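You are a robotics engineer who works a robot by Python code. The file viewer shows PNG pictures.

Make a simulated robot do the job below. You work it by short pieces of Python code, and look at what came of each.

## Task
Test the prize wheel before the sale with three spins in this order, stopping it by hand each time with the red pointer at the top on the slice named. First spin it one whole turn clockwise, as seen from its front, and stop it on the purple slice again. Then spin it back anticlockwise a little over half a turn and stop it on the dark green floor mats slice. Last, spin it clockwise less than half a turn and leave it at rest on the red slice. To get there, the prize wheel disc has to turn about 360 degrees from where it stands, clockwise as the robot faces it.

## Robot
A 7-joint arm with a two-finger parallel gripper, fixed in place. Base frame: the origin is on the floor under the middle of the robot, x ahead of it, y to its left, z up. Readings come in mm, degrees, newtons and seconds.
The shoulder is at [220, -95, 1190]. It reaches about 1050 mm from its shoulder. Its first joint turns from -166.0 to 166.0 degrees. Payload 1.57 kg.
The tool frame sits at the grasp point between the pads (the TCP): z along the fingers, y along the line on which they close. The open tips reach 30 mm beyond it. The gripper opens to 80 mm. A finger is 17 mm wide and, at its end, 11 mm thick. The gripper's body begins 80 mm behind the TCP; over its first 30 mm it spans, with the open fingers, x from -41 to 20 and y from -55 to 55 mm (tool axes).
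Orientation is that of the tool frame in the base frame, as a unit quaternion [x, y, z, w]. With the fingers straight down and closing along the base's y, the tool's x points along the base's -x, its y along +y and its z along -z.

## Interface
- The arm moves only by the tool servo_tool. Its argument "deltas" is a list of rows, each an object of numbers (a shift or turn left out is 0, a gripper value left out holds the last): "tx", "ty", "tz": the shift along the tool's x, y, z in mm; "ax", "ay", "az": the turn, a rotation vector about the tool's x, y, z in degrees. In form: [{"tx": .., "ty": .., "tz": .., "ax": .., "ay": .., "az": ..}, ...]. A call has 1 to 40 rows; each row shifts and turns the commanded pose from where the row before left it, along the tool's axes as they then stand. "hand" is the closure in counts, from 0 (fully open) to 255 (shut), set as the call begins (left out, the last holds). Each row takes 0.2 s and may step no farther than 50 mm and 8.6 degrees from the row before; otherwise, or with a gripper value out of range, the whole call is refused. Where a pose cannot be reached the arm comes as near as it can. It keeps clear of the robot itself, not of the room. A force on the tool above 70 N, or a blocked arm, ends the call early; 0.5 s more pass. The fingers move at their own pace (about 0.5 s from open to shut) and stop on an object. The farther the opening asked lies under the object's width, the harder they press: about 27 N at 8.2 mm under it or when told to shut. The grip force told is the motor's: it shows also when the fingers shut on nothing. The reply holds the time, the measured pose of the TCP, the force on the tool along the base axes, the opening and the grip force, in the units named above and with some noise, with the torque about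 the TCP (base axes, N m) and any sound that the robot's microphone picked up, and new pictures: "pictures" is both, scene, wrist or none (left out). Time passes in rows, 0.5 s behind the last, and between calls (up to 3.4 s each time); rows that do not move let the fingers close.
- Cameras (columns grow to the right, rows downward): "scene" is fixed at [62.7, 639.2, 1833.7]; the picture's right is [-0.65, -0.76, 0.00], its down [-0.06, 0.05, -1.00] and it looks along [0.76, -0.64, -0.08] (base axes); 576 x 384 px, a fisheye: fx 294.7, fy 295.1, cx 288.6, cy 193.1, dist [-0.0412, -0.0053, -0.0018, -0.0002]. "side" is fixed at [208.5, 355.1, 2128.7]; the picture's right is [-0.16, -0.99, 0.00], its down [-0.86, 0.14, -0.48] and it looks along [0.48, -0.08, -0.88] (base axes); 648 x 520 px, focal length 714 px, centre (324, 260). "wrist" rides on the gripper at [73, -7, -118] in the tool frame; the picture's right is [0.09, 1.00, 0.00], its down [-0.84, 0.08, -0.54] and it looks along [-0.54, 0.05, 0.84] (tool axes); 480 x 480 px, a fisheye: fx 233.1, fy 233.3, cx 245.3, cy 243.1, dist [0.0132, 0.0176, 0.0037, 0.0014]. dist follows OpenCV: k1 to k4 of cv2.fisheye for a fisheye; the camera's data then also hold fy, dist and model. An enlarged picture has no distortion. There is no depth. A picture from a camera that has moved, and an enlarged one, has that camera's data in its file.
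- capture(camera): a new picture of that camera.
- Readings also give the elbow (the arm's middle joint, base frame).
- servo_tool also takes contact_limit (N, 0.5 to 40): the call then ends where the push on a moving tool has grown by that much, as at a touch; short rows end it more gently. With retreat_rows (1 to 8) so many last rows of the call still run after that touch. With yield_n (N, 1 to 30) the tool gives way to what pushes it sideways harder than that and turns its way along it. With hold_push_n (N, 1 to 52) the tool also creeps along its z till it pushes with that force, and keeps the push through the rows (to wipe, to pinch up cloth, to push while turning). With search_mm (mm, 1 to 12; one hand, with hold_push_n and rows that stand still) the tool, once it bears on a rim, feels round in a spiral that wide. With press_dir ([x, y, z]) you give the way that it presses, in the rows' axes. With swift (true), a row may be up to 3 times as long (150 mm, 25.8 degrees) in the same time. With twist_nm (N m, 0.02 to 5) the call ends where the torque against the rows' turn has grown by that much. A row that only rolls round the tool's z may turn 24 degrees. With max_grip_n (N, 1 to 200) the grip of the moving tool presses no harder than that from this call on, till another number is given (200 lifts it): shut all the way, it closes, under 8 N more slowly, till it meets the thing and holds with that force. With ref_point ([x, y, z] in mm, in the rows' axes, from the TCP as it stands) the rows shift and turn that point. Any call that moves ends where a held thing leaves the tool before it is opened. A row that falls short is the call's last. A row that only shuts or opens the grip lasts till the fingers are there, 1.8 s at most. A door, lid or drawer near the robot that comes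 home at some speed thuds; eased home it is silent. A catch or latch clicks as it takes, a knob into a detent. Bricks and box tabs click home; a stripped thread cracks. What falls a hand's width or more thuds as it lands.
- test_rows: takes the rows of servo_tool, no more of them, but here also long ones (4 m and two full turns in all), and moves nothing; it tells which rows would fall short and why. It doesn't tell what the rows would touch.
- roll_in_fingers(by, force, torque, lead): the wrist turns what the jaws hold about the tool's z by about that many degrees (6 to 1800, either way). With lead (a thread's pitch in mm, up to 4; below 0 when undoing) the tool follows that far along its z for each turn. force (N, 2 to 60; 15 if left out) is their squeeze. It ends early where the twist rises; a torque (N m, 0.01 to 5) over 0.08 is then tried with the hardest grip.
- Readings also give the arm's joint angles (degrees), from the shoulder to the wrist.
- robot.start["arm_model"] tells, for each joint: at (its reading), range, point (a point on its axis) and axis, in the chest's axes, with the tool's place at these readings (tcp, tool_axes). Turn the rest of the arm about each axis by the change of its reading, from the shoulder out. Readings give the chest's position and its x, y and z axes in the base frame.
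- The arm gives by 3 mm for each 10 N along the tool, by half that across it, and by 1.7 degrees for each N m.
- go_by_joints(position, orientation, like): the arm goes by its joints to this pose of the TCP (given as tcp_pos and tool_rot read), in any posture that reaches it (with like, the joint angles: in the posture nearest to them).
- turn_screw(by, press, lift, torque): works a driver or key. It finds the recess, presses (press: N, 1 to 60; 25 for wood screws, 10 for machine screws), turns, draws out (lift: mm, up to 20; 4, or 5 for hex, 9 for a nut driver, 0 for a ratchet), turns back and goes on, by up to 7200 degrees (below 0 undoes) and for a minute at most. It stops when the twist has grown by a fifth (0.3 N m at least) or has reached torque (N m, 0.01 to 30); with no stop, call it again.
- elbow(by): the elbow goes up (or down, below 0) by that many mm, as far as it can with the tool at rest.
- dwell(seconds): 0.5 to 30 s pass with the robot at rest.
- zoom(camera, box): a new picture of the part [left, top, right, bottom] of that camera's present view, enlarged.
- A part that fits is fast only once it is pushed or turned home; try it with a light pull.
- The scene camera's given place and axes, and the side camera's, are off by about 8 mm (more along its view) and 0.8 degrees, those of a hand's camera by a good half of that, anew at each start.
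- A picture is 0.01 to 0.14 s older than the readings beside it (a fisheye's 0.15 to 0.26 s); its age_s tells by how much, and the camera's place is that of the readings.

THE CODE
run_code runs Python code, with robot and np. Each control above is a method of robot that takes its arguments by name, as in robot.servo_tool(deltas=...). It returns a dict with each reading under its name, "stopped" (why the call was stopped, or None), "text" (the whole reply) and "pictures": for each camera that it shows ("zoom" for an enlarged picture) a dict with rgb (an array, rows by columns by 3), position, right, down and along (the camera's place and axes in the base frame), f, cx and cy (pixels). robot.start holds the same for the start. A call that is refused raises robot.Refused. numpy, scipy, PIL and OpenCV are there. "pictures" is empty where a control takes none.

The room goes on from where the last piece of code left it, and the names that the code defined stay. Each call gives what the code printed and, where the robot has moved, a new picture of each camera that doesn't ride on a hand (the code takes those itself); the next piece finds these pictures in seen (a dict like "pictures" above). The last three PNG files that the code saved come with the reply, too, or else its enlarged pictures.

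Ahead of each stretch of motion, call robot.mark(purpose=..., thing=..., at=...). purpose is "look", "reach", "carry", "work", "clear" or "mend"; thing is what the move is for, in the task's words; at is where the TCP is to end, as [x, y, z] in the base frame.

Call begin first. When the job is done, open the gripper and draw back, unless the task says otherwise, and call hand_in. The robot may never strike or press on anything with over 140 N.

Request:
begin()

```text
The code runs in /workdir/runs/start0.
clock: 0.0
tcp_pos: [196.8, 322.7, 1558.3]
tool_rot: [0.0, 1.0, 0.0, 0.0]
force: [0.7, -0.1, -0.4]
torque: [-0.01, 0.01, 0.0]
width: 80.0
grasp_force: 0.0
joint angles: [-93.3, 3.4, 0.1, 67.6, -54.0, 140.1, 39.4]
elbow: [217.3, -29.6, 1620.1]
chest position: [219.4, 0.4, 1190.5]
chest axes: [[1.0, -0.0002, -0.0006], [0.0002, 1.0, -0.0001], [0.0006, 0.0001, 1.0]]
at 0 s; pictures: scene, side
```

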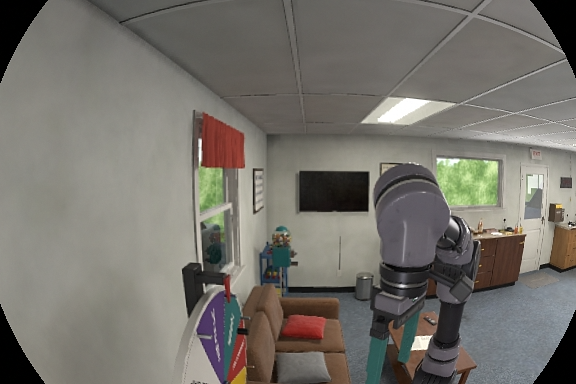

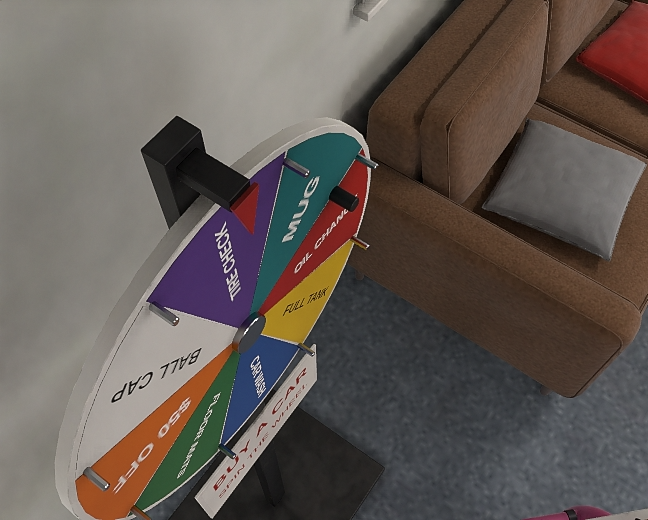

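```python
import json
from PIL import Image
s=robot.start
for k,v in s.items():
    if k not in('pictures',): print(k, v)
for c,p in s['pictures'].items():
    print(c,{k:v for k,v in p.items() if k!='rgb'})
r=robot.capture(camera='wrist')
p=r['pictures']['wrist']
print({k:v for k,v in p.items() if k!='rgb'})
Image.fromarray(p['rgb']).resize((960,960),Image.LANCZOS).save('w0.png')
W0=p
Image.fromarray(s['pictures']['side']['rgb']).resize((1296,1040),Image.LANCZOS).save('side0.png')
Image.fromarray(s['pictures']['scene']['rgb']).resize((1152,768),Image.LANCZOS).save('scene0.png')
```

```text
stopped None
text clock: 0.0
tcp_pos: [196.8, 322.7, 1558.3]
tool_rot: [0.0, 1.0, 0.0, 0.0]
force: [0.7, -0.1, -0.4]
torque: [-0.01, 0.01, 0.0]
width: 80.0
grasp_force: 0.0
joint angles: [-93.3, 3.4, 0.1, 67.6, -54.0, 140.1, 39.4]
elbow: [217.3, -29.6, 1620.1]
chest position: [219.4, 0.4, 1190.5]
chest axes: [[1.0, -0.0002, -0.0006], [0.0002, 1.0, -0.0001], [0.0006, 0.0001, 1.0]]
clock 0.0
tcp_pos [196.8, 322.7, 1558.3]
tool_rot [0.0, 1.0, 0.0, 0.0]
force [0.7, -0.1, -0.4]
torque [-0.01, 0.01, 0.0]
width 80.0
grasp_force 0.0
joint angles [-93.3, 3.4, 0.1, 67.6, -54.0, 140.1, 39.4]
elbow [217.3, -29.6, 1620.1]
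chest position [219.4, 0.4, 1190.5]
chest axes [[1.0, -0.0002, -0.0006], [0.0002, 1.0, -0.0001], [0.0006, 0.0001, 1.0]]
arm_model {'at': [-93.25, 3.41, 0.13, 67.64, -54.02, 140.07, 39.39], 'range': [[-164.0, 164.0], [-84.0, 118.0], [-147.0, 147.0], [2.0, 147.0], [-164.0, 164.0], [-164.0, 164.0], [-172.0, 172.0]], 'point': [[-0.6, -95.1, -149.4], [-0.7, -95.1, 0.6], [-1.2, -87.4, 130.7], [-4.8, -28.9, 432.0], [-11.0, 74.4, 510.4], [-25.7, 321.8, 595.6], [-25.6, 321.8, 525.6]], 'axis': [[0.0006, 0.0001, -1.0], [-0.9984, -0.0568, -0.0006], [-0.004, 0.0593, 0.9982], [-0.9983, -0.0591, -0.0005], [-0.0561, 0.9441, 0.3248], [-0.549, 0.6694, -0.5005], [0.0007, 0.0, -1.0]], 'slides': [False, False, False, False, False, False, False], 'tcp': [-25.5, 321.8, 370.6], 'tool_axes': [[-1.0, 0.0002, -0.0007], [0.0002, 1.0, 0.0], [0.0007, 0.0, -1.0]]}
scene {'position': array([  62.7,  639.2, 1833.7]), 'right': array([-0.6464, -0.763 ,  0.    ]), 'down': array([-0.0582,  0.0493, -0.9971]), 'along': array([ 0.7607, -0.6446, -0.0763]), 'f': 294.7, 'cx': 288.6, 'cy': 193.1, 'fy': 295.1, 'dist': array([-0.0412, -0.0053, -0.0018, -0.0002]), 'model': 'fisheye', 'age_s': 0.204}
wrist {'position': array([ 124.2,  317.1, 1676.7]), 'right': array([-9.140e-02,  9.958e-01,  5.000e-04]), 'down': array([0.8376, 0.0765, 0.5409]), 'along': array([ 0.5386,  0.0498, -0.841 ]), 'f': 233.1, 'cx': 245.3, 'cy': 243.1, 'fy': 233.3, 'dist': array([0.0132, 0.0176, 0.0037, 0.0014]), 'model': 'fisheye', 'age_s': 0.217}
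side {'position': array([ 208.5,  355.1, 2128.7]), 'right': array([-0.1615, -0.9869,  0.    ]), 'down': array([-0.8645,  0.1415, -0.4823]), 'along': array([ 0.476 , -0.0779, -0.876 ]), 'f': 714.3, 'cx': 324.0, 'cy': 260.0, 'age_s': 0.058}
{'position': array([ 124.2,  317.1, 1676.7]), 'right': array([-9.140e-02,  9.958e-01,  5.000e-04]), 'down': array([0.8376, 0.0765, 0.5409]), 'along': array([ 0.5386,  0.0498, -0.841 ]), 'f': 233.1, 'cx': 245.3, 'cy': 243.1, 'fy': 233.3, 'dist': array([0.0132, 0.0176, 0.0037, 0.0014]), 'model': 'fisheye', 'age_s': 0.217}
at 0 s; pictures: w0.png, side0.png, scene0.png
```

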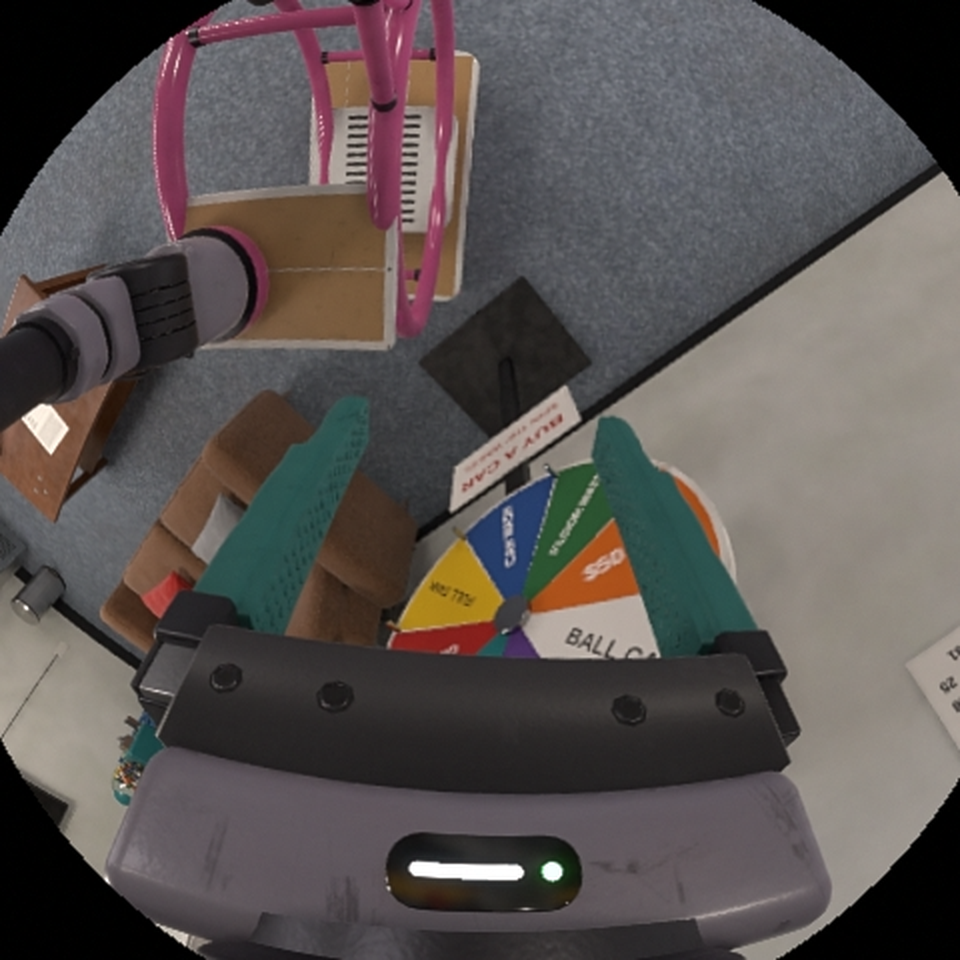

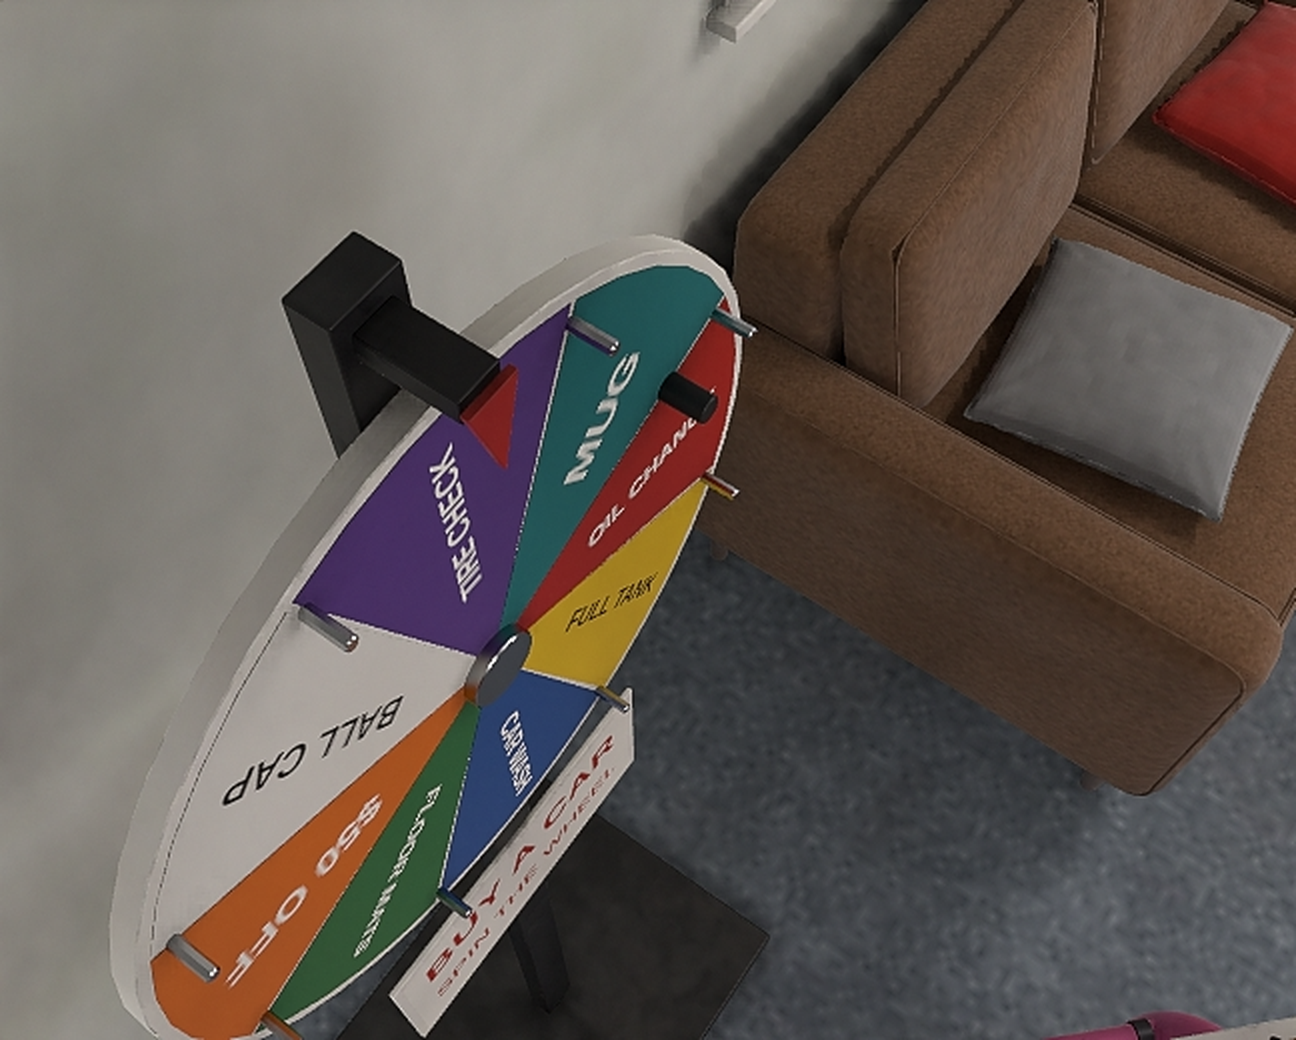

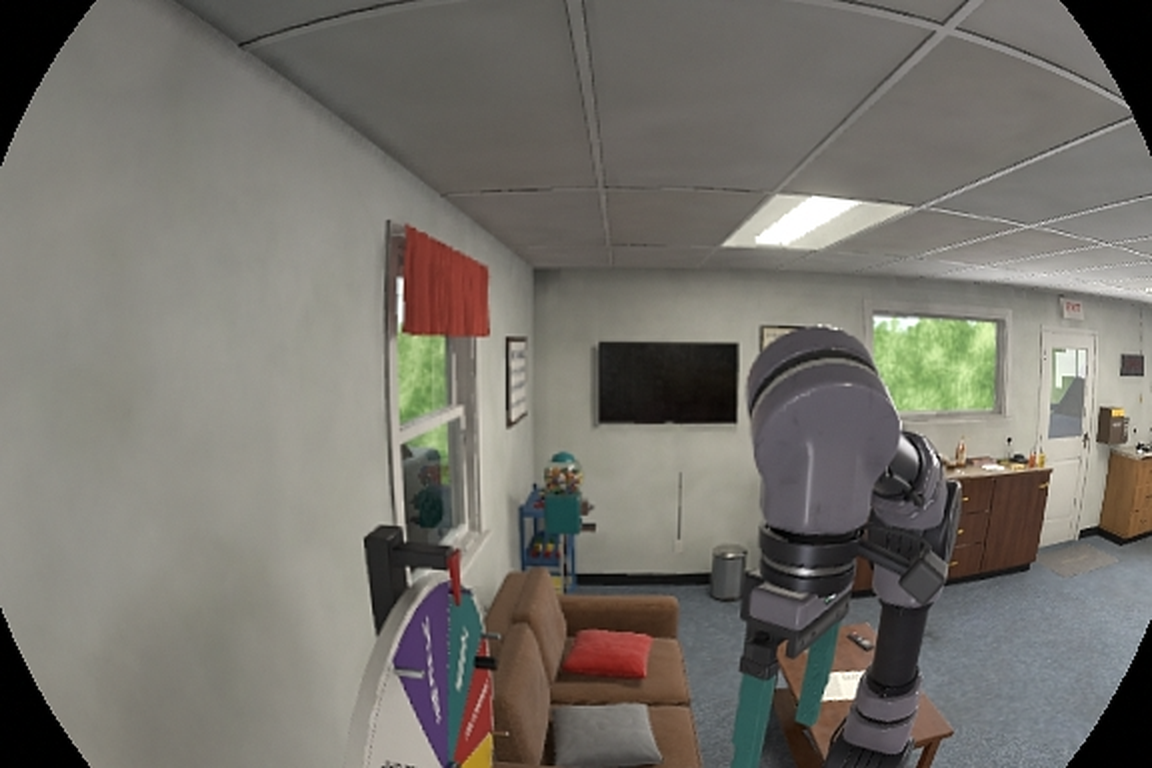

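```python
Z={}
def zoom(name,cam,box):
    r=robot.zoom(camera=cam,box=box)
    p=r['pictures']['zoom']; Z[name]=p
    Image.fromarray(p['rgb']).save(name+'.png')
    print(name,p['rgb'].shape,{k:v for k,v in p.items() if k!='rgb'})
    return p
zoom('zs1','side',[270,120,400,250])
zoom('zc1','scene',[160,255,288,383])
zoom('zw1','wrist',[180,180,380,380])
```

```text
zs1 (520, 648, 3) {'position': array([ 208.5,  355.1, 2128.7]), 'right': array([-0.1615, -0.9869,  0.    ]), 'down': array([-0.8645,  0.1415, -0.4823]), 'along': array([ 0.476 , -0.0779, -0.876 ]), 'f': 2857.4, 'cx': 280.0, 'cy': 560.0, 'age_s': 0.058}
zc1 (576, 576, 3) {'position': array([  62.7,  639.2, 1833.7]), 'right': array([-0.6464, -0.763 ,  0.    ]), 'down': array([-0.0582,  0.0493, -0.9971]), 'along': array([ 0.7607, -0.6446, -0.0763]), 'f': 899.9, 'cx': 549.2, 'cy': -192.3, 'age_s': 0.204}
zw1 (480, 480, 3) {'position': array([ 124.2,  317.1, 1676.7]), 'right': array([-9.140e-02,  9.958e-01,  5.000e-04]), 'down': array([0.8376, 0.0765, 0.5409]), 'along': array([ 0.5386,  0.0498, -0.841 ]), 'f': 452.9, 'cx': 146.4, 'cy': 141.0, 'age_s': 0.217}
at 0 s; pictures: zs1.png, zc1.png, zw1.png
```

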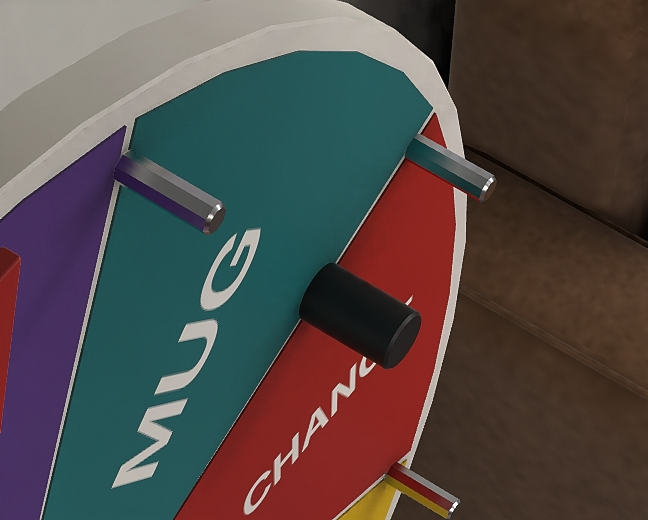

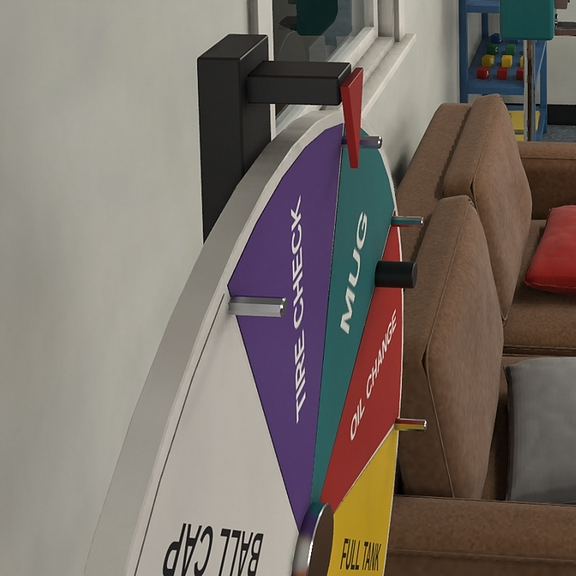

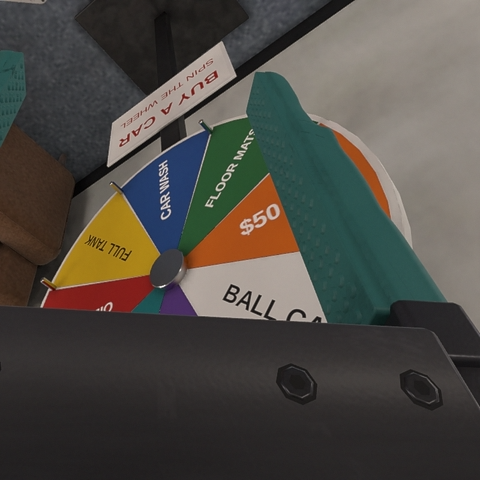

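```python
zoom('zs2','side',[200,280,362,410])
zoom('zs3','side',[50,390,250,520])
zoom('zs4','side',[120,170,320,330])
```

```text
zs2 (520, 648, 3) {'position': array([ 208.5,  355.1, 2128.7]), 'right': array([-0.1615, -0.9869,  0.    ]), 'down': array([-0.8645,  0.1415, -0.4823]), 'along': array([ 0.476 , -0.0779, -0.876 ]), 'f': 2857.4, 'cx': 496.0, 'cy': -80.0, 'age_s': 0.058}
zs3 (520, 648, 3) {'position': array([ 208.5,  355.1, 2128.7]), 'right': array([-0.1615, -0.9869,  0.    ]), 'down': array([-0.8645,  0.1415, -0.4823]), 'along': array([ 0.476 , -0.0779, -0.876 ]), 'f': 2314.5, 'cx': 887.8, 'cy': -322.4, 'age_s': 0.058}
zs4 (520, 648, 3) {'position': array([ 208.5,  355.1, 2128.7]), 'right': array([-0.1615, -0.9869,  0.    ]), 'down': array([-0.8645,  0.1415, -0.4823]), 'along': array([ 0.476 , -0.0779, -0.876 ]), 'f': 2314.5, 'cx': 661.0, 'cy': 292.4, 'age_s': 0.058}
at 0 s; pictures: zs2.png, zs3.png, zs4.png
```

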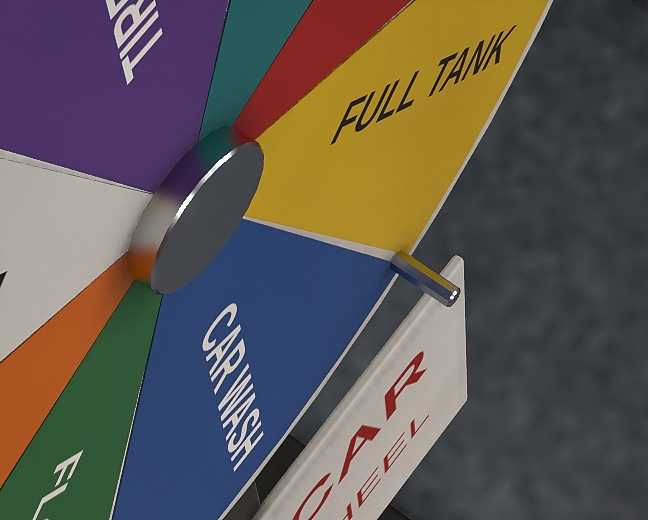

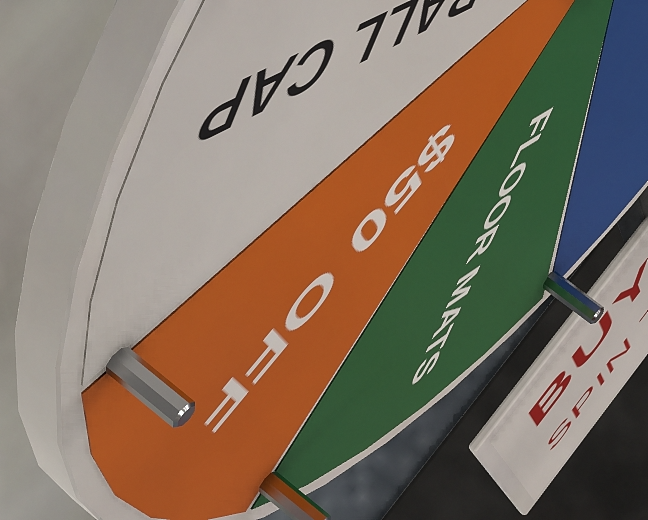

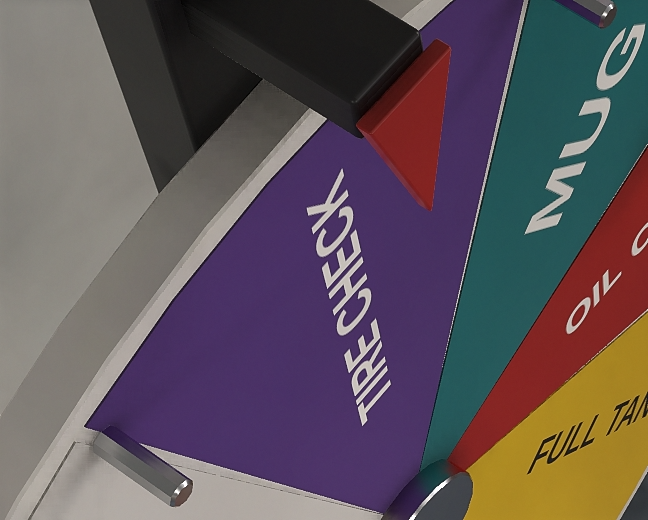

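```python
zoom('zw2','wrist',[185,225,295,335])
zoom('zs5','side',[315,165,385,235])
zoom('zc2','scene',[205,285,265,345])
```

```text
zw2 (480, 480, 3) {'position': array([ 124.2,  317.1, 1676.7]), 'right': array([-9.140e-02,  9.958e-01,  5.000e-04]), 'down': array([0.8376, 0.0765, 0.5409]), 'along': array([ 0.5386,  0.0498, -0.841 ]), 'f': 948.4, 'cx': 263.7, 'cy': 76.3, 'age_s': 0.217}
zs5 (520, 648, 3) {'position': array([ 208.5,  355.1, 2128.7]), 'right': array([-0.1615, -0.9869,  0.    ]), 'down': array([-0.8645,  0.1415, -0.4823]), 'along': array([ 0.476 , -0.0779, -0.876 ]), 'f': 5306.6, 'cx': 130.9, 'cy': 705.7, 'age_s': 0.058}
zc2 (576, 576, 3) {'position': array([  62.7,  639.2, 1833.7]), 'right': array([-0.6464, -0.763 ,  0.    ]), 'down': array([-0.0582,  0.0493, -0.9971]), 'along': array([ 0.7607, -0.6446, -0.0763]), 'f': 2122.9, 'cx': 724.8, 'cy': -688.0, 'age_s': 0.204}
at 0 s; pictures: zw2.png, zs5.png, zc2.png
```

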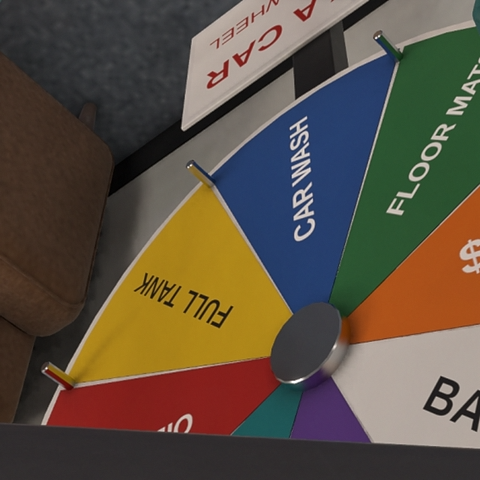

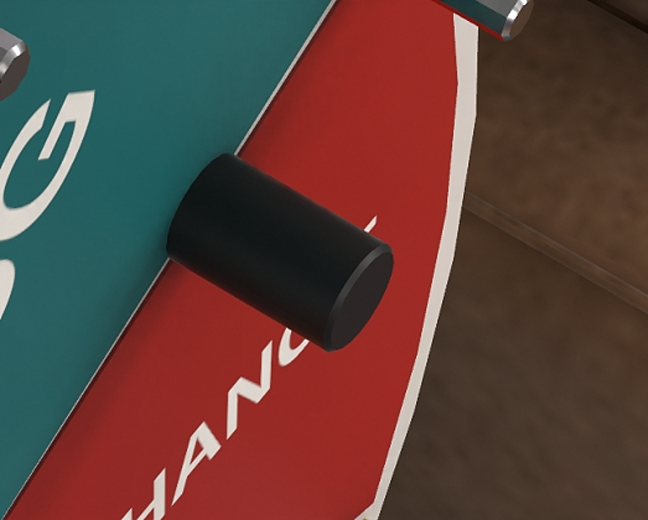

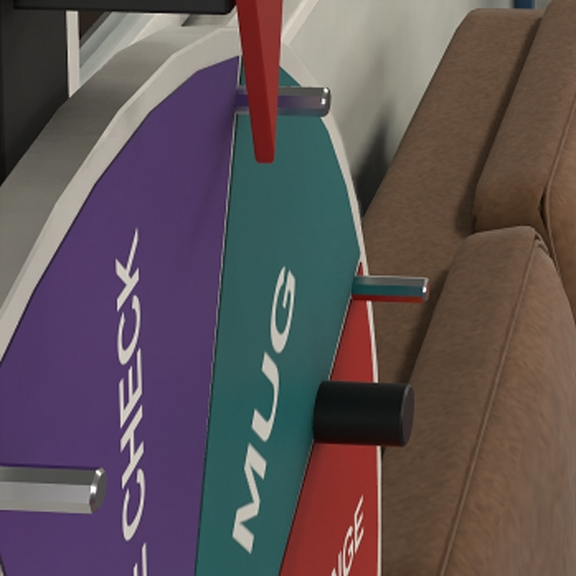

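```python
from scipy.optimize import least_squares
from scipy.spatial.transform import Rotation as Rot
obs=[('zs1','t0',215,217),('zs1','t1',488,188),('zs1','t2',454,508),('zs1','kt',403,340),('zs1','b0',124,166),('zs1','b1',413,149),('zs1','b2',394,473),
('zs2','t3',454,296),('zs2','b3',397,260),('zs2','hub',208,217),
('zs3','t4',597,315),('zs3','b4',550,281),('zs3','t6',184,414),('zs3','b6',120,362),('zs3','b5',269,484),
('zs4','t7',182,492),('zs4','b7',103,440),('zs4','t0',608,14),('zs4','ptr',429,209),
('zs5','kt',362,298),('zs5','kb',200,207),
('zc1','t7',284,307),('zc1','t0',380,142),('zc1','t1',421,221),('zc1','t2',425,425),('zc1','kt',414,275),('zc1','ptr',355,166),('zc1','b7',231,305),
('zc2','t0',327,101),('zc2','t1',426,290),('zc2','t7',98,490),('zc2','kt',407,414),('zc2','ptr',265,161),('zc2','kb',322,412),
('zw2','t2',47,368),('zw2','t3',190,164),('zw2','t4',378,36),('zw2','hub',305,343),('zw2','b2',70,385),('zw2','b3',210,183),('zw2','b4',397,57)]
def camof(n): return {'s':0,'c':1,'w':2}[n[1]]
def frame(yaw,tilt):
    y,t=np.radians([yaw,tilt])
    a=np.array([np.cos(y)*np.cos(t),np.sin(y)*np.cos(t),np.sin(t)]) # into the wheel
    rt=np.array([np.sin(y),-np.cos(y),0]); up=np.cross(rt,a)
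    return a,rt,up
def wpt(x,r,ang,h):
    a,rt,up=frame(x[3],x[4]); t=np.radians(ang)
    return x[:3]+r*(np.sin(t)*rt+np.cos(t)*up)-h*a
def pt(x,n,rot=0):
    if n=='hub': return wpt(x,0,0,x[8])
    if n=='kt': return wpt(x,x[9],x[10]+rot,x[11])
    if n=='kb': return wpt(x,x[9],x[10]+rot,0)
    if n=='ptr': return wpt(x,x[12],x[14],x[13])
    return wpt(x,x[5],x[6]+45*int(n[1])+rot,x[7] if n[0]=='t' else 0)
def proj(p,P,d=np.zeros(6)):
    R=np.array([p['right'],p['down'],p['along']])
    q=Rot.from_rotvec(np.radians(d[3:])).apply(R@(P-p['position'])-d[:3])
    return np.array([p['cx']+p['f']*q[0]/q[2],p['cy']+p['f']*q[1]/q[2]])
sig=np.array([[5,5,9,.5,.5,.5],[5,5,9,.5,.5,.5],[3,3,5,.3,.3,.3]])
def res(x):
    out=[]
    for z,n,u,v in obs:
        c=camof(z); w=1.5 if n[0]!='b' and n!='kb' else 3
        out+=list((proj(Z[z],pt(x,n),x[15+6*c:21+6*c])-[u,v])/w)
    out+=list(x[15:]/sig.ravel()); out.append(x[4]/0.5); out.append(x[14]/0.3)
    return np.array(out)
x0=np.r_[600,400,1250,50,0,260,22,35,15,200,68,40,250,20,0,np.zeros(18)]
f=least_squares(res,x0); X=f.x
np.set_printoptions(precision=2,suppress=True,linewidth=160)
sd=np.sqrt(np.diag(np.linalg.inv(f.jac.T@f.jac)))
for n,a,b in zip('cx cy cz yaw tilt Rpeg phase Lpeg hubh Rk angk Lk Rptr hptr angptr'.split(),X,sd): print(n,round(a,2),round(b,2))
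print(X[15:].reshape(3,6)); print(f.cost); print(res(X)[:2*len(obs)].reshape(-1,2).T)
print(pt(X,'kt'),pt(X,'kb'))
p=Z['zs5']; dd=(pt(X,'kt')-p['position'])@p['along']; print('knob dia',np.hypot(388-328,244-350)/p['f']*dd)
```

```text
cx 602.85 7.53
cy 394.11 3.68
cz 1259.54 8.9
yaw 45.26 0.26
tilt -0.15 0.23
Rpeg 272.22 4.13
phase 22.7 0.19
Lpeg 29.18 0.57
hubh 9.28 0.6
Rk 214.28 3.27
angk 66.92 0.34
Lk 33.89 0.66
Rptr 282.09 4.33
hptr 40.59 0.85
angptr 0.06 0.2
[[ -1.37  -4.1    9.38  -0.29  -0.04   0.08]
 [  5.17   4.59 -15.87   0.15  -0.26  -0.03]
 [ -0.07   1.59  -2.82   0.09  -0.04  -0.11]]
15.634792717955792
[[ 0.    0.07 -0.19  0.54  0.74  0.5  -0.59 -0.31  0.04  0.07  0.35  0.1   0.44 -0.46 -0.08  0.03  1.16  0.23 -1.42 -0.78  0.96 -0.53 -0.04  0.78 -0.03  0.47
   0.16  0.54 -1.   -0.57 -0.46  0.34  1.48 -0.39 -0.55 -0.   -0.34  0.06  0.68  0.57  0.43]
 [ 0.15 -0.32  0.58  0.38 -0.23 -0.95 -0.4   0.48 -0.39  0.25  0.1  -0.44  0.35 -0.53 -0.69  0.5  -0.12  0.5  -0.94  0.13 -0.47  0.04 -0.07  0.62  0.57 -0.06
   1.11 -0.06 -0.42 -0.55  0.02  0.11  0.12 -0.48 -0.57  0.17 -0.5   0.64  0.03  0.18  0.45]]
[ 719.19  231.45 1343.64] [ 743.04  255.52 1343.55]
knob dia 21.58594789759566
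at 0 s; pictures: none, as the robot has not moved
```

```python
AM=s['arm_model']; CH=np.array(s['chest position']); CA=np.array(s['chest axes']).T
q0=np.array(AM['at']); PTS=np.array(AM['point']); AX=np.array(AM['axis']); AX/=np.linalg.norm(AX,axis=1)[:,None]
RNG=np.array(AM['range'])
def fk(q,full=False):
    R=np.eye(3); t=np.zeros(3); ps=[];axs=[]
    for i in range(7):
        p=R@PTS[i]+t; a=R@AX[i]; ps.append(CA@p+CH); axs.append(CA@a)
        Ri=Rot.from_rotvec(a*np.radians(q[i]-q0[i])).as_matrix()
        R=Ri@R; t=Ri@(t-p)+p
    P=CA@(R@np.array(AM['tcp'])+t)+CH; Rt=CA@R@np.array(AM['tool_axes']).T
    return (P,Rt,np.array(ps),np.array(axs)) if full else (P,Rt)
def ik(q,P,R,n=30):
    q=np.array(q,float)
    for _ in range(n):
        p,r,ps,axs=fk(q,True)
        e=np.r_[(P-p)/300,Rot.from_matrix(R@r.T).as_rotvec()]
        if np.linalg.norm(e)<1e-5: break
        J=np.array([np.r_[np.cross(axs[i],p-ps[i])/300,axs[i]] for i in range(7)]).T
        dq=J.T@np.linalg.solve(J@J.T+1e-4*np.eye(6),e)
        q+=np.degrees(dq)*min(1,0.2/np.abs(dq).max())
    return q,np.linalg.norm(e)
print(fk(q0))
def toolR(x,psi):
    # tool z into the wheel, tool x at psi clockwise from up
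    a,rt,up=frame(x[3],x[4]); t=np.radians(psi)
    xx=np.sin(t)*rt+np.cos(t)*up
    return np.array([xx,np.cross(a,xx),a]).T
from scipy.spatial.transform import Slerp
P0=np.array(s['tcp_pos']); R0=Rot.from_quat(s['tool_rot']).as_matrix()
for psi in [67,97,127,180,247,277,307]:
    P1=wpt(X,X[9],X[10],110); R1=toolR(X,psi)
    sl=Slerp([0,1],Rot.from_matrix([R0,R1])); q=q0.copy()
    for u in np.linspace(0,1,30):
        q,e=ik(q,P0+(P1-P0)*u,sl(u).as_matrix())
    print(psi,q,round(e,4),fk(q,True)[2][3],np.degrees(Rot.from_matrix(R1@R0.T).magnitude()))
```

```text
(array([ 194.19,  322.24, 1561.08]), array([[-1.,  0.,  0.],
       [ 0.,  1., -0.],
       [-0., -0., -1.]]))
67 [ -84.54    0.64  -63.58  142.19 -227.64   66.09   67.02] 0.0 [ 257.07  -75.34 1625.46] 164.65636579843044
97 [-105.81    3.62  -86.35  142.19 -229.5    68.13   99.78] 0.0 [ 249.51  -54.81 1624.66] 144.01189953505752
127 [-117.03  -19.59  -85.91  142.19 -212.51   55.16  104.59] 0.0 [ 319.72 -203.68 1601.51] 124.80136520523145
180 [-119.96  -31.95  -82.32  142.19 -201.11   51.55  140.04] 0.0 [ 366.1  -269.91 1562.7 ] 98.38484569420667
247 [-33.5    0.3  -12.26 142.21 -11.46 -65.79 102.37] 0.0 [ 258.45  -78.76 1625.47] 91.89066625999658
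277 [-89.3    0.8  -68.41 142.21 -11.6  -66.24 133.29] 0.0 [ 256.7   -74.2  1625.44] 100.84831076751249
307 [-120.57  -34.25  -81.63  142.21    8.09  -51.25  110.45] 0.0 [ 375.17 -280.7  1553.64] 115.25295671345383
at 0 s; pictures: none, as the robot has not moved
```

```python
def rows_from(poses,P,R):
    rows=[]
    for P1,R1 in poses:
        d=R.T@(P1-P); w=np.degrees(Rot.from_matrix(R.T@R1).as_rotvec())
        rows.append(dict(tx=float(d[0]),ty=float(d[1]),tz=float(d[2]),ax=float(w[0]),ay=float(w[1]),az=float(w[2])))
        P,R=P1,R1
    return rows
def cand(psi,k):
    poses=[(wpt(X,X[9],X[10],110),toolR(X,psi)),(wpt(X,X[9],X[10],39),toolR(X,psi))]
    for th in list(np.linspace(0,360,17)[1:])+list(np.linspace(360,135,11)[1:]):
        poses.append((wpt(X,X[9],X[10]+th,39),toolR(X,psi+k*th)))
    return poses
for psi in [67,97,127,247,277]:
  for k in [1,0.83]:
    try:
        r=robot.test_rows(deltas=rows_from(cand(psi,k),P0,R0)); print(psi,k,r['text'])
    except Exception as e: print(psi,k,'ERR',e)
for psi in [0,90,180,225,270]:
    try:
        r=robot.test_rows(deltas=rows_from(cand(psi,0),P0,R0)); print(psi,0,r['text'])
    except Exception as e: print(psi,k,'ERR',e)
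print(r.keys())
```

```text
67 1 would fall short: row 1, 2, 3, 4, 5, 6, 7, 8, 9, 10, 11, 12, 13, 14, 15, 16, 17, 18, 19, 20, 21, 22, 23, 24, 25, 26, 27, 28 (row 1: joint 4, 5 at its end (1 is at the shoulder); short by 51.0 mm and 16.0 degrees; another posture of the arm reaches the last pose)
67 0.83 would fall short: row 1, 2, 3, 4, 5, 6, 7, 8, 9, 10, 11, 12, 13, 14, 15, 16, 17, 18, 19, 20, 21, 22, 23, 24, 25, 26, 27, 28 (row 1: joint 4, 5 at its end (1 is at the shoulder); short by 51.0 mm and 16.0 degrees; another posture of the arm reaches the last pose)
97 1 would fall short: row 1, 2, 3, 4, 5, 6, 7, 8, 9, 10, 11, 12, 13, 14, 15, 16, 17, 18, 19, 20, 21, 22, 23, 24, 25, 26, 27, 28 (row 1: joint 5 at its end (1 is at the shoulder); short by 31.0 mm and 9.0 degrees; another posture of the arm reaches the last pose)
97 0.83 would fall short: row 1, 2, 3, 4, 5, 6, 7, 8, 9, 10, 11, 12, 13, 14, 15, 16, 17, 18, 19, 20, 21, 22, 23, 24, 25, 26, 27, 28 (row 1: joint 5 at its end (1 is at the shoulder); short by 31.0 mm and 9.0 degrees; another posture of the arm reaches the last pose)
127 1 would fall short: row 17, 18, 19 (row 17: joint 3, 7 at its end (1 is at the shoulder); short by 17.0 mm and 5.0 degrees; another posture of the arm reaches the last pose)
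127 0.83 every row is in reach
247 1 would fall short: row 11, 12, 13, 14, 15, 16, 17, 18, 19, 20, 21, 22, 23, 24, 25, 26 (row 11: joint 2, 7 at its end (1 is at the shoulder); short by 69.0 mm and 19.0 degrees; another posture of the arm reaches the last pose)
247 0.83 would fall short: row 14, 15, 16, 17, 18, 19, 20, 21, 22, 23 (row 14: joint 3, 7 at its end (1 is at the shoulder); short by 75.0 mm and 17.0 degrees; another posture of the arm reaches the last pose)
277 1 would fall short: row 17, 18, 19, 20 (row 17: joint 3, 5 at its end (1 is at the shoulder); short by 75.0 mm and 20.0 degrees; another posture of the arm reaches the last pose)
277 0.83 would fall short: row 17, 18, 19, 20 (row 17: joint 3, 5 at its end (1 is at the shoulder); short by 75.0 mm and 16.0 degrees; another posture of the arm reaches the last pose)
0 0 would fall short: row 16, 17, 18, 19, 20 (row 16: joint 5, 7 at its end (1 is at the shoulder); short by 43.0 mm and 1.0 degrees; another posture of the arm reaches the last pose)
90 0 would fall short: row 1, 2, 3, 4, 5, 6, 7, 8, 9, 10, 11, 12, 13, 18, 19, 28 (row 1: joint 5 at its end (1 is at the shoulder); short by 40.0 mm and 11.0 degrees; another posture of the arm reaches the last pose)
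180 0 every row is in reach
225 0 every row is in reach
270 0 every row is in reach
dict_keys(['stopped', 'text', 'every row is in reach', 'pictures'])
at 0 s; pictures: scene, side
```

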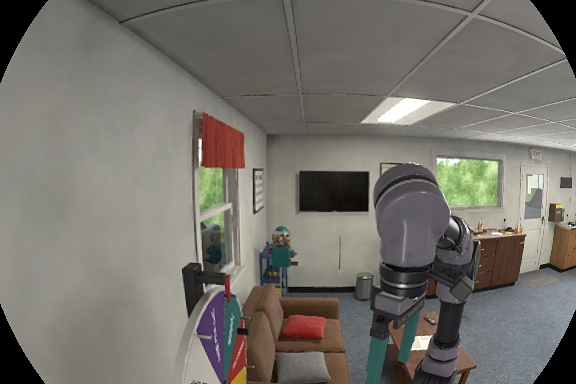

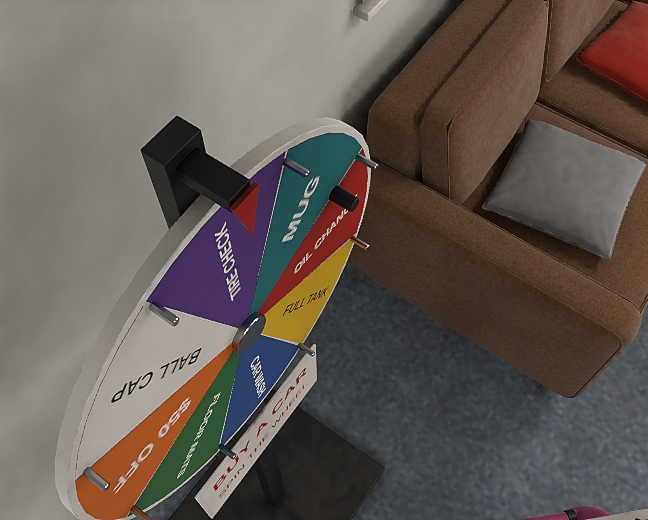

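```python
def ik2(q,P,R,qref=None,n=60,W=np.ones(7)):
    q=np.array(q,float)
    for _ in range(n):
        p,r,ps,axs=fk(q,True)
        e=np.r_[(P-p)/300,Rot.from_matrix(R@r.T).as_rotvec()]
        if np.linalg.norm(e)<1e-5: break
        J=np.array([np.r_[np.cross(axs[i],p-ps[i])/300,axs[i]] for i in range(7)]).T*W
        dq=W*(J.T@np.linalg.solve(J@J.T+1e-5*np.eye(6),e))
        q+=np.degrees(dq)*min(1,0.2/np.abs(dq).max())
    return q,np.linalg.norm(e)
Wfix=np.array([1,1,0,1,1,1,1.])
for name,seed in [('B',[-30,5,0,135,-60,-60,0]),('A',[-30,5,0,135,120,60,0])]:
  for psi,k in [(87,0.89),(267,0.89)]:
    q,e=ik2(seed,wpt(X,X[9],X[10],39),toolR(X,psi),W=Wfix,n=200)
    print(name,psi,k)
    qa=q.copy(); qb=q.copy()
    for th in np.arange(0,361,5):
        P,R=wpt(X,X[9],X[10]+th,39),toolR(X,psi+k*th)
        qa,e=ik2(qa,P,R,W=Wfix); qb,e2=ik2(qb,P,R)
        if th%40==0: print(th,qa.round(0),round(e,3),qb.round(0),fk(qb,True)[2][3].round(0))
```

```text
B 87 0.89
0 [-26.   8.   0. 133.  -8. -62. -61.] 0.0 [-26.   8.   0. 133.  -8. -62. -61.] [ 308.  -52. 1616.]
40 [-25.  27.   0. 137.   5. -90. -25.] 0.0 [-18.  28.   7. 137.   4. -88. -29.] [ 442.  -15. 1558.]
80 [ -38.   45.    0.  138.   30. -114.   15.] 0.0 [ -15.   49.   25.  138.   23. -109.   -6.] [ 555.   13. 1448.]
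120 [ -61.   51.    0.  135.   55. -117.   54.] 0.0 [ -17.   68.   48.  135.   38. -124.   12.] [ 607.   53. 1325.]
160 [-78.  42.   0. 129.  63. -99.  75.] 0.0 [ -22.   81.   72.  129.   49. -132.   28.] [ 603.  105. 1244.]
200 [-84.  26.   0. 124.  65. -79.  88.] 0.0 [ -27.   87.   96.  124.   56. -136.   42.] [ 585.  140. 1222.]
240 [-80.  10.   0. 122.  62. -60. 104.] 0.0 [ -27.   88.  119.  122.   61. -135.   56.] [ 588.  135. 1223.]
280 [-64.  -3.   0. 123.  45. -40. 138.] 0.0 [ -22.   93.  140.  123.   64. -131.   70.] [ 613.   92. 1196.]
320 [-41.  -4.   0. 127.   2. -38. 208.] 0.0 [ -15.  106.  156.  127.   64. -124.   83.] [ 626.   35. 1105.]
360 [-26.   8.   0. 133.  -8. -62. 260.] 0.0 [ -13.  127.  167.  133.   59. -110.   95.] [579.  -1. 964.]
B 267 0.89
0 [-26.   8.   0. 133.  -8. -62. 119.] 0.0 [-26.   8.   0. 133.  -8. -62. 119.] [ 308.  -52. 1616.]
40 [-25.  27.   0. 137.   5. -90. 155.] 0.0 [-18.  28.   7. 137.   4. -88. 151.] [ 442.  -15. 1558.]
80 [ -38.   45.    0.  138.   30. -114.  195.] 0.0 [ -15.   49.   25.  138.   23. -109.  174.] [ 555.   13. 1448.]
120 [ -61.   51.    0.  135.   55. -117.  234.] 0.0 [ -17.   68.   48.  135.   38. -124.  192.] [ 607.   53. 1325.]
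160 [-78.  42.   0. 129.  63. -99. 255.] 0.0 [ -22.   81.   72.  129.   49. -132.  208.] [ 603.  105. 1244.]
200 [-84.  26.   0. 124.  65. -79. 268.] 0.0 [ -27.   87.   96.  124.   56. -136.  222.] [ 585.  141. 1222.]
240 [-80.  10.   0. 122.  62. -60. 284.] 0.0 [ -27.   88.  119.  122.   61. -135.  236.] [ 588.  135. 1223.]
280 [-64.  -3.   0. 123.  45. -40. 318.] 0.0 [ -22.   93.  140.  123.   64. -131.  250.] [ 613.   92. 1196.]
320 [-41.  -4.   0. 127.   2. -38. 388.] 0.0 [ -15.  106.  156.  127.   64. -124.  263.] [ 626.   35. 1105.]
360 [-26.   8.   0. 133.  -8. -62. 440.] 0.0 [ -13.  127.  167.  133.   59. -110.  275.] [579.  -1. 964.]
A 87 0.89
0 [-26.   8.   0. 133. 138.  62.  86.] 0.0 [-26.   8.   0. 133. 138.  62.  86.] [ 308.  -52. 1616.]
40 [-25.  27.   0. 137. 132.  90. 102.] 0.0 [-21.  27.   3. 137. 132.  89. 101.] [ 437.   -6. 1558.]
80 [-38.  45.   0. 138. 135. 114. 120.] 0.0 [-24.  47.  15. 138. 133. 111. 111.] [ 527.   56. 1461.]
120 [-61.  51.   0. 135. 156. 117. 156.] 0.0 [-31.  58.  32. 135. 140. 124. 124.] [ 540.  121. 1393.]
160 [-78.  42.   0. 129. 183.  99. 194.] 0.0 [-32.  62.  56. 129. 150. 127. 139.] [ 534.  144. 1375.]
200 [-84.  26.   0. 124. 200.  79. 223.] 0.0 [-28.  65.  82. 124. 157. 126. 152.] [ 550.  125. 1372.]
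240 [-80.  10.   0. 122. 210.  60. 252.] 0.0 [-20.  71. 107. 122. 161. 124. 163.] [ 589.   78. 1345.]
280 [-64.  -3.   0. 123. 204.  40. 297.] 0.0 [-12.  84. 130. 123. 163. 122. 175.] [ 632.   25. 1266.]
320 [-41.  -4.   0. 127. 162.  38. 368.] 0.0 [ -9. 103. 149. 127. 165. 119. 188.] [ 642.   -9. 1129.]
360 [-26.   8.   0. 133. 138.  62. 406.] 0.0 [-13. 127. 166. 133. 168. 110. 204.] [580.  -4. 964.]
A 267 0.89
0 [-26.   8.   0. 133. 138.  62. -94.] 0.0 [-26.   8.   0. 133. 138.  62. -94.] [ 308.  -52. 1616.]
40 [-25.  27.   0. 137. 132.  90. -78.] 0.0 [-21.  27.   3. 137. 132.  89. -79.] [ 437.   -6. 1558.]
80 [-38.  45.   0. 138. 135. 114. -60.] 0.0 [-24.  47.  15. 138. 133. 111. -69.] [ 527.   56. 1461.]
120 [-61.  51.   0. 135. 156. 117. -24.] 0.0 [-31.  58.  32. 135. 140. 124. -56.] [ 540.  121. 1393.]
160 [-78.  42.   0. 129. 183.  99.  14.] 0.0 [-32.  62.  56. 129. 150. 127. -41.] [ 534.  144. 1375.]
200 [-84.  26.   0. 124. 200.  79.  43.] 0.0 [-28.  65.  82. 124. 157. 126. -28.] [ 550.  125. 1372.]
240 [-80.  10.   0. 122. 210.  60.  72.] 0.0 [-20.  71. 107. 122. 161. 124. -17.] [ 589.   78. 1345.]
280 [-64.  -3.   0. 123. 204.  40. 117.] 0.0 [-12.  84. 130. 123. 163. 122.  -5.] [ 632.   25. 1266.]
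320 [-41.  -4.   0. 127. 162.  38. 188.] 0.0 [ -9. 103. 149. 127. 165. 119.   8.] [ 642.   -9. 1129.]
360 [-26.   8.   0. 133. 138.  62. 226.] 0.0 [-13. 127. 166. 133. 168. 110.  24.] [580.  -4. 964.]
at 0 s; pictures: none, as the robot has not moved
```

```python
def wcoord(x,P):
    a,rt,up=frame(x[3],x[4]); d=P-x[:3]
    return np.array([d@rt,d@up,-d@a])
for j3 in [0,-20]:
  q1,e=ik2([-30,5,j3,135,-10,-60,-40],wpt(X,X[9],X[10],108),toolR(X,105),W=Wfix,n=200)
  print(q1,e)
  for u in np.linspace(0,1,11):
    P,R,ps,_=fk(q0+(q1-q0)*u,True)
    print(round(u,1),P.round(0),'tip',wcoord(X,P+30*R[:,2]).round(0),'z',R[:,2],'x',R[:,0], 'off line',np.linalg.norm(np.cross(P-P0,(fk(q1)[0]-P0)))/np.linalg.norm(fk(q1)[0]-P0))
```

```text
[-21.42   0.51   0.   141.96 -11.31 -65.66 -39.82] 9.00440160353487e-08
0.0 [ 194.  322. 1561.] tip [-240.  271.  339.] z [ 0. -0. -1.] x [-1.  0. -0.] off line 2.0060023761016703
0.1 [ 284.  354. 1520.] tip [-196.  230.  248.] z [ 0.16  0.07 -0.98] x [-0.96 -0.21 -0.17] off line 55.73378530364327
0.2 [ 370.  375. 1483.] tip [-150.  195.  168.] z [ 0.29  0.16 -0.94] x [-0.85 -0.4  -0.33] off line 101.45548965418698
0.3 [ 448.  386. 1449.] tip [-102.  163.  101.] z [ 0.4   0.25 -0.88] x [-0.68 -0.56 -0.47] off line 134.7520369061503
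0.4 [ 517.  386. 1418.] tip [-53. 134.  49.] z [ 0.48  0.35 -0.81] x [-0.48 -0.67 -0.57] off line 154.72972162489717
0.5 [ 575.  375. 1392.] tip [ -4. 111.  13.] z [ 0.54  0.45 -0.71] x [-0.25 -0.72 -0.65] off line 160.7938557390344
0.6 [ 621.  352. 1370.] tip [43. 93. -7.] z [ 0.59  0.54 -0.6 ] x [-0.01 -0.73 -0.68] off line 152.76859838445455
0.7 [ 654.  319. 1355.] tip [90. 82. -9.] z [ 0.63  0.62 -0.47] x [ 0.21 -0.72 -0.66] off line 131.03794113244584
0.8 [ 674.  278. 1346.] tip [132.  77.   5.] z [ 0.66  0.67 -0.32] x [ 0.42 -0.69 -0.59] off line 96.74172919428565
0.9 [ 678.  230. 1343.] tip [169.  78.  34.] z [ 0.69  0.7  -0.16] x [ 0.58 -0.68 -0.45] off line 51.9911751348927
1.0 [ 667.  179. 1344.] tip [197.  84.  78.] z [ 0.7   0.71 -0.  ] x [ 0.69 -0.68 -0.26] off line 0.0
[-41.33   0.55 -20.   141.96 -11.35 -65.78 -39.57] 1.7743430133441166e-06
0.0 [ 194.  322. 1561.] tip [-240.  271.  339.] z [ 0. -0. -1.] x [-1.  0. -0.] off line 2.0060033392034207
0.1 [ 284.  354. 1520.] tip [-197.  230.  249.] z [ 0.16  0.07 -0.98] x [-0.96 -0.21 -0.18] off line 55.66129429083277
0.2 [ 369.  376. 1483.] tip [-150.  195.  169.] z [ 0.3   0.16 -0.94] x [-0.85 -0.4  -0.34] off line 101.43429414461858
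0.3 [ 447.  387. 1449.] tip [-102.  163.  102.] z [ 0.4   0.25 -0.88] x [-0.68 -0.56 -0.47] off line 134.83666548932402
0.4 [ 516.  386. 1419.] tip [-54. 135.  49.] z [ 0.48  0.35 -0.8 ] x [-0.48 -0.67 -0.58] off line 154.92178042081164
0.5 [ 574.  375. 1392.] tip [ -5. 111.  13.] z [ 0.54  0.45 -0.71] x [-0.25 -0.72 -0.65] off line 161.06084385210923
0.6 [ 620.  353. 1371.] tip [43. 93. -7.] z [ 0.59  0.54 -0.6 ] x [-0.01 -0.73 -0.68] off line 153.0643425757923
0.7 [ 654.  320. 1356.] tip [89. 82. -9.] z [ 0.63  0.62 -0.47] x [ 0.22 -0.72 -0.66] off line 131.31703622489604
0.8 [ 674.  278. 1346.] tip [132.  77.   4.] z [ 0.67  0.67 -0.32] x [ 0.42 -0.69 -0.59] off line 96.96467372335319
0.9 [ 678.  230. 1343.] tip [169.  78.  34.] z [ 0.69  0.7  -0.16] x [ 0.58 -0.68 -0.45] off line 52.12182367421237
1.0 [ 667.  179. 1344.] tip [197.  84.  78.] z [ 0.7   0.71 -0.  ] x [ 0.69 -0.68 -0.26] off line 0.0
at 0 s; pictures: none, as the robot has not moved
```

```python
a,rt,up=frame(X[3],X[4])
def wp(x,c):
    a,rt,up=frame(x[3],x[4]); return x[:3]+c[0]*rt+c[1]*up-c[2]*a
for c,tilt,psi in [((150,190,210),20,125),((170,170,190),15,120),((140,220,220),15,125),((160,200,200),10,120),((170,160,170),12,115)]:
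  R1=Rot.from_rotvec(-rt*np.radians(tilt)).as_matrix()@toolR(X,psi)
  q1,e=ik2([-30,-10,0,135,-10,-40,-20],wp(X,c),R1,W=Wfix,n=200)
  print(c,tilt,psi,q1,round(e,4),R1[:,2],'elbow',fk(q1,True)[2][3])
  out=[]
  for u in np.linspace(0,1,11):
    P,R,ps,_=fk(q0+(q1-q0)*u,True)
    out.append(wcoord(X,P+30*R[:,2]).round(0))
  print(np.array(out).T)
```

```text
(150, 190, 210) 20 125 [-23.41 -28.24   0.   133.99 -99.01 -24.57  49.63] 0.0 [ 0.66  0.67 -0.34] elbow [  62.83 -162.19 1593.17]
[[-240. -159.  -74.    6.   73.  123.  155.  170.  173.  165.  150.]
 [ 271.  263.  270.  289.  310.  327.  332.  321.  291.  242.  180.]
 [ 339.  252.  184.  137.  108.   94.   92.   99.  115.  142.  182.]]
(170, 170, 190) 15 120 [-20.14 -23.58   0.   137.14 -67.64 -29.08  13.95] 0.0 [ 0.68  0.69 -0.26] elbow [  90.44 -141.74 1605.65]
[[-240. -169.  -94.  -20.   46.  101.  143.  170.  183.  183.  170.]
 [ 271.  254.  248.  249.  252.  254.  251.  241.  222.  195.  162.]
 [ 339.  256.  188.  137.  103.   84.   79.   84.  101.  127.  161.]]
(140, 220, 220) 15 125 [-24.41 -31.33   0.   133.94 -93.66 -23.6   45.54] 0.0 [ 0.68  0.69 -0.26] elbow [  44.49 -173.77 1583.42]
[[-240. -160.  -77.    1.   67.  117.  150.  165.  167.  157.  140.]
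 [ 271.  264.  273.  291.  313.  332.  340.  334.  310.  269.  212.]
 [ 339.  256.  191.  145.  118.  106.  106.  114.  131.  156.  191.]]
(160, 200, 200) 10 120 [-20.94 -26.73   0.   137.36 -62.01 -29.7   10.55] 0.0 [ 0.69  0.7  -0.18] elbow [  70.02 -151.61 1597.51]
[[-240. -170.  -97.  -26.   38.   92.  133.  160.  173.  173.  160.]
 [ 271.  256.  251.  253.  257.  261.  262.  256.  243.  222.  195.]
 [ 339.  259.  193.  144.  112.   94.   89.   96.  113.  138.  170.]]
(170, 160, 170) 12 115 [-21.83 -19.99   0.   138.15 -50.57 -31.41  -6.67] 0.0 [ 0.69  0.69 -0.21] elbow [ 116.23 -135.76 1613.39]
[[-240. -177. -110.  -45.   16.   69.  113.  145.  165.  174.  170.]
 [ 271.  249.  236.  228.  222.  217.  210.  200.  187.  172.  154.]
 [ 339.  259.  191.  139.  101.   78.   68.   71.   85.  109.  141.]]
at 0 s; pictures: none, as the robot has not moved
```

```python
def sstep(u): 
    u=np.clip(u,0,1); return u*u*(3-2*u)
def trap(n,ra=3,rb=3):
    v=np.ones(n)
    for i in range(ra): v[i]=min(v[i],(i+1)/(ra+1))
    for i in range(rb): v[n-1-i]=min(v[n-1-i],(i+1)/(rb+1))
    return np.cumsum(v)/v.sum()
def approach(x,psi,pp,pr,n=22,h=108,lift=0):
    a,rt,up=frame(x[3],x[4])
    P1=wpt(x,x[9],x[10],h); R1=toolR(x,psi)
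    z0,z1=R0[:,2],R1[:,2]
    ax=np.cross(z0,z1); ang=np.arctan2(np.linalg.norm(ax),z0@z1); ax/=np.linalg.norm(ax)
    Rs=Rot.from_rotvec(ax*ang).as_matrix()@R0
    roll=Rot.from_matrix(Rs.T@R1).as_rotvec()[2]
    out=[]
    for u in trap(n,2,2):
        fp=u+pp*u*(1-u); fr=u+pr*u*(1-u)
        R=Rot.from_rotvec(ax*ang*fp).as_matrix()@R0@Rot.from_rotvec([0,0,roll*fr]).as_matrix()
        out.append((P0+(P1-P0)*u+np.array([0,0,lift*4*u*(1-u)]),R))
    return out
def crank_test(x,psi,k):
    return [(wpt(x,x[9],x[10]+th,38),toolR(x,psi+k*th)) for th in np.linspace(0,360,17)]
for psi in [105]:
  for pp in [-0.6,0,0.6]:
    for pr in [-1,-0.5,0,0.6]:
        ps=approach(X,psi,pp,pr)
        q=q0.copy()
        for P,R in ps: q,e=ik(q,P,R)
        r=robot.test_rows(deltas=rows_from(ps+crank_test(X,psi,0.78),P0,R0))
        print(psi,pp,pr,q.round(0),r['text'][:230])
```

```text
105 -0.6 -1 [ -9.   1.  12. 142. -11. -66. -40.] every row is in reach
105 -0.6 -0.5 [-11.   1.  10. 142. -11. -66. -40.] every row is in reach
105 -0.6 0 [-14.   1.   8. 142. -11. -66. -40.] every row is in reach
105 -0.6 0.6 [-17.   1.   5. 142. -11. -66. -40.] every row is in reach
105 0 -1 [-120.  -28.  -84.  142. -205.   52.   71.] every row is in reach
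105 0 -0.5 [-120.  -32.  -83.  142. -201.   52.   66.] every row is in reach
105 0 0 [-121.  -35.  -82.  142. -198.   51.   60.] every row is in reach
105 0 0.6 [-122.  -39.  -80.  142. -194.   51.   53.] every row is in reach
105 0.6 -1 [-117.  -13.  -89.  142. -218.   58.   91.] every row is in reach
105 0.6 -0.5 [-118.  -20.  -87.  142. -212.   55.   82.] every row is in reach
105 0.6 0 [-119.  -25.  -85.  142. -207.   53.   75.] every row is in reach
105 0.6 0.6 [-120.  -32.  -83.  142. -201.   52.   65.] every row is in reach
at 0 s; pictures: scene, side
```

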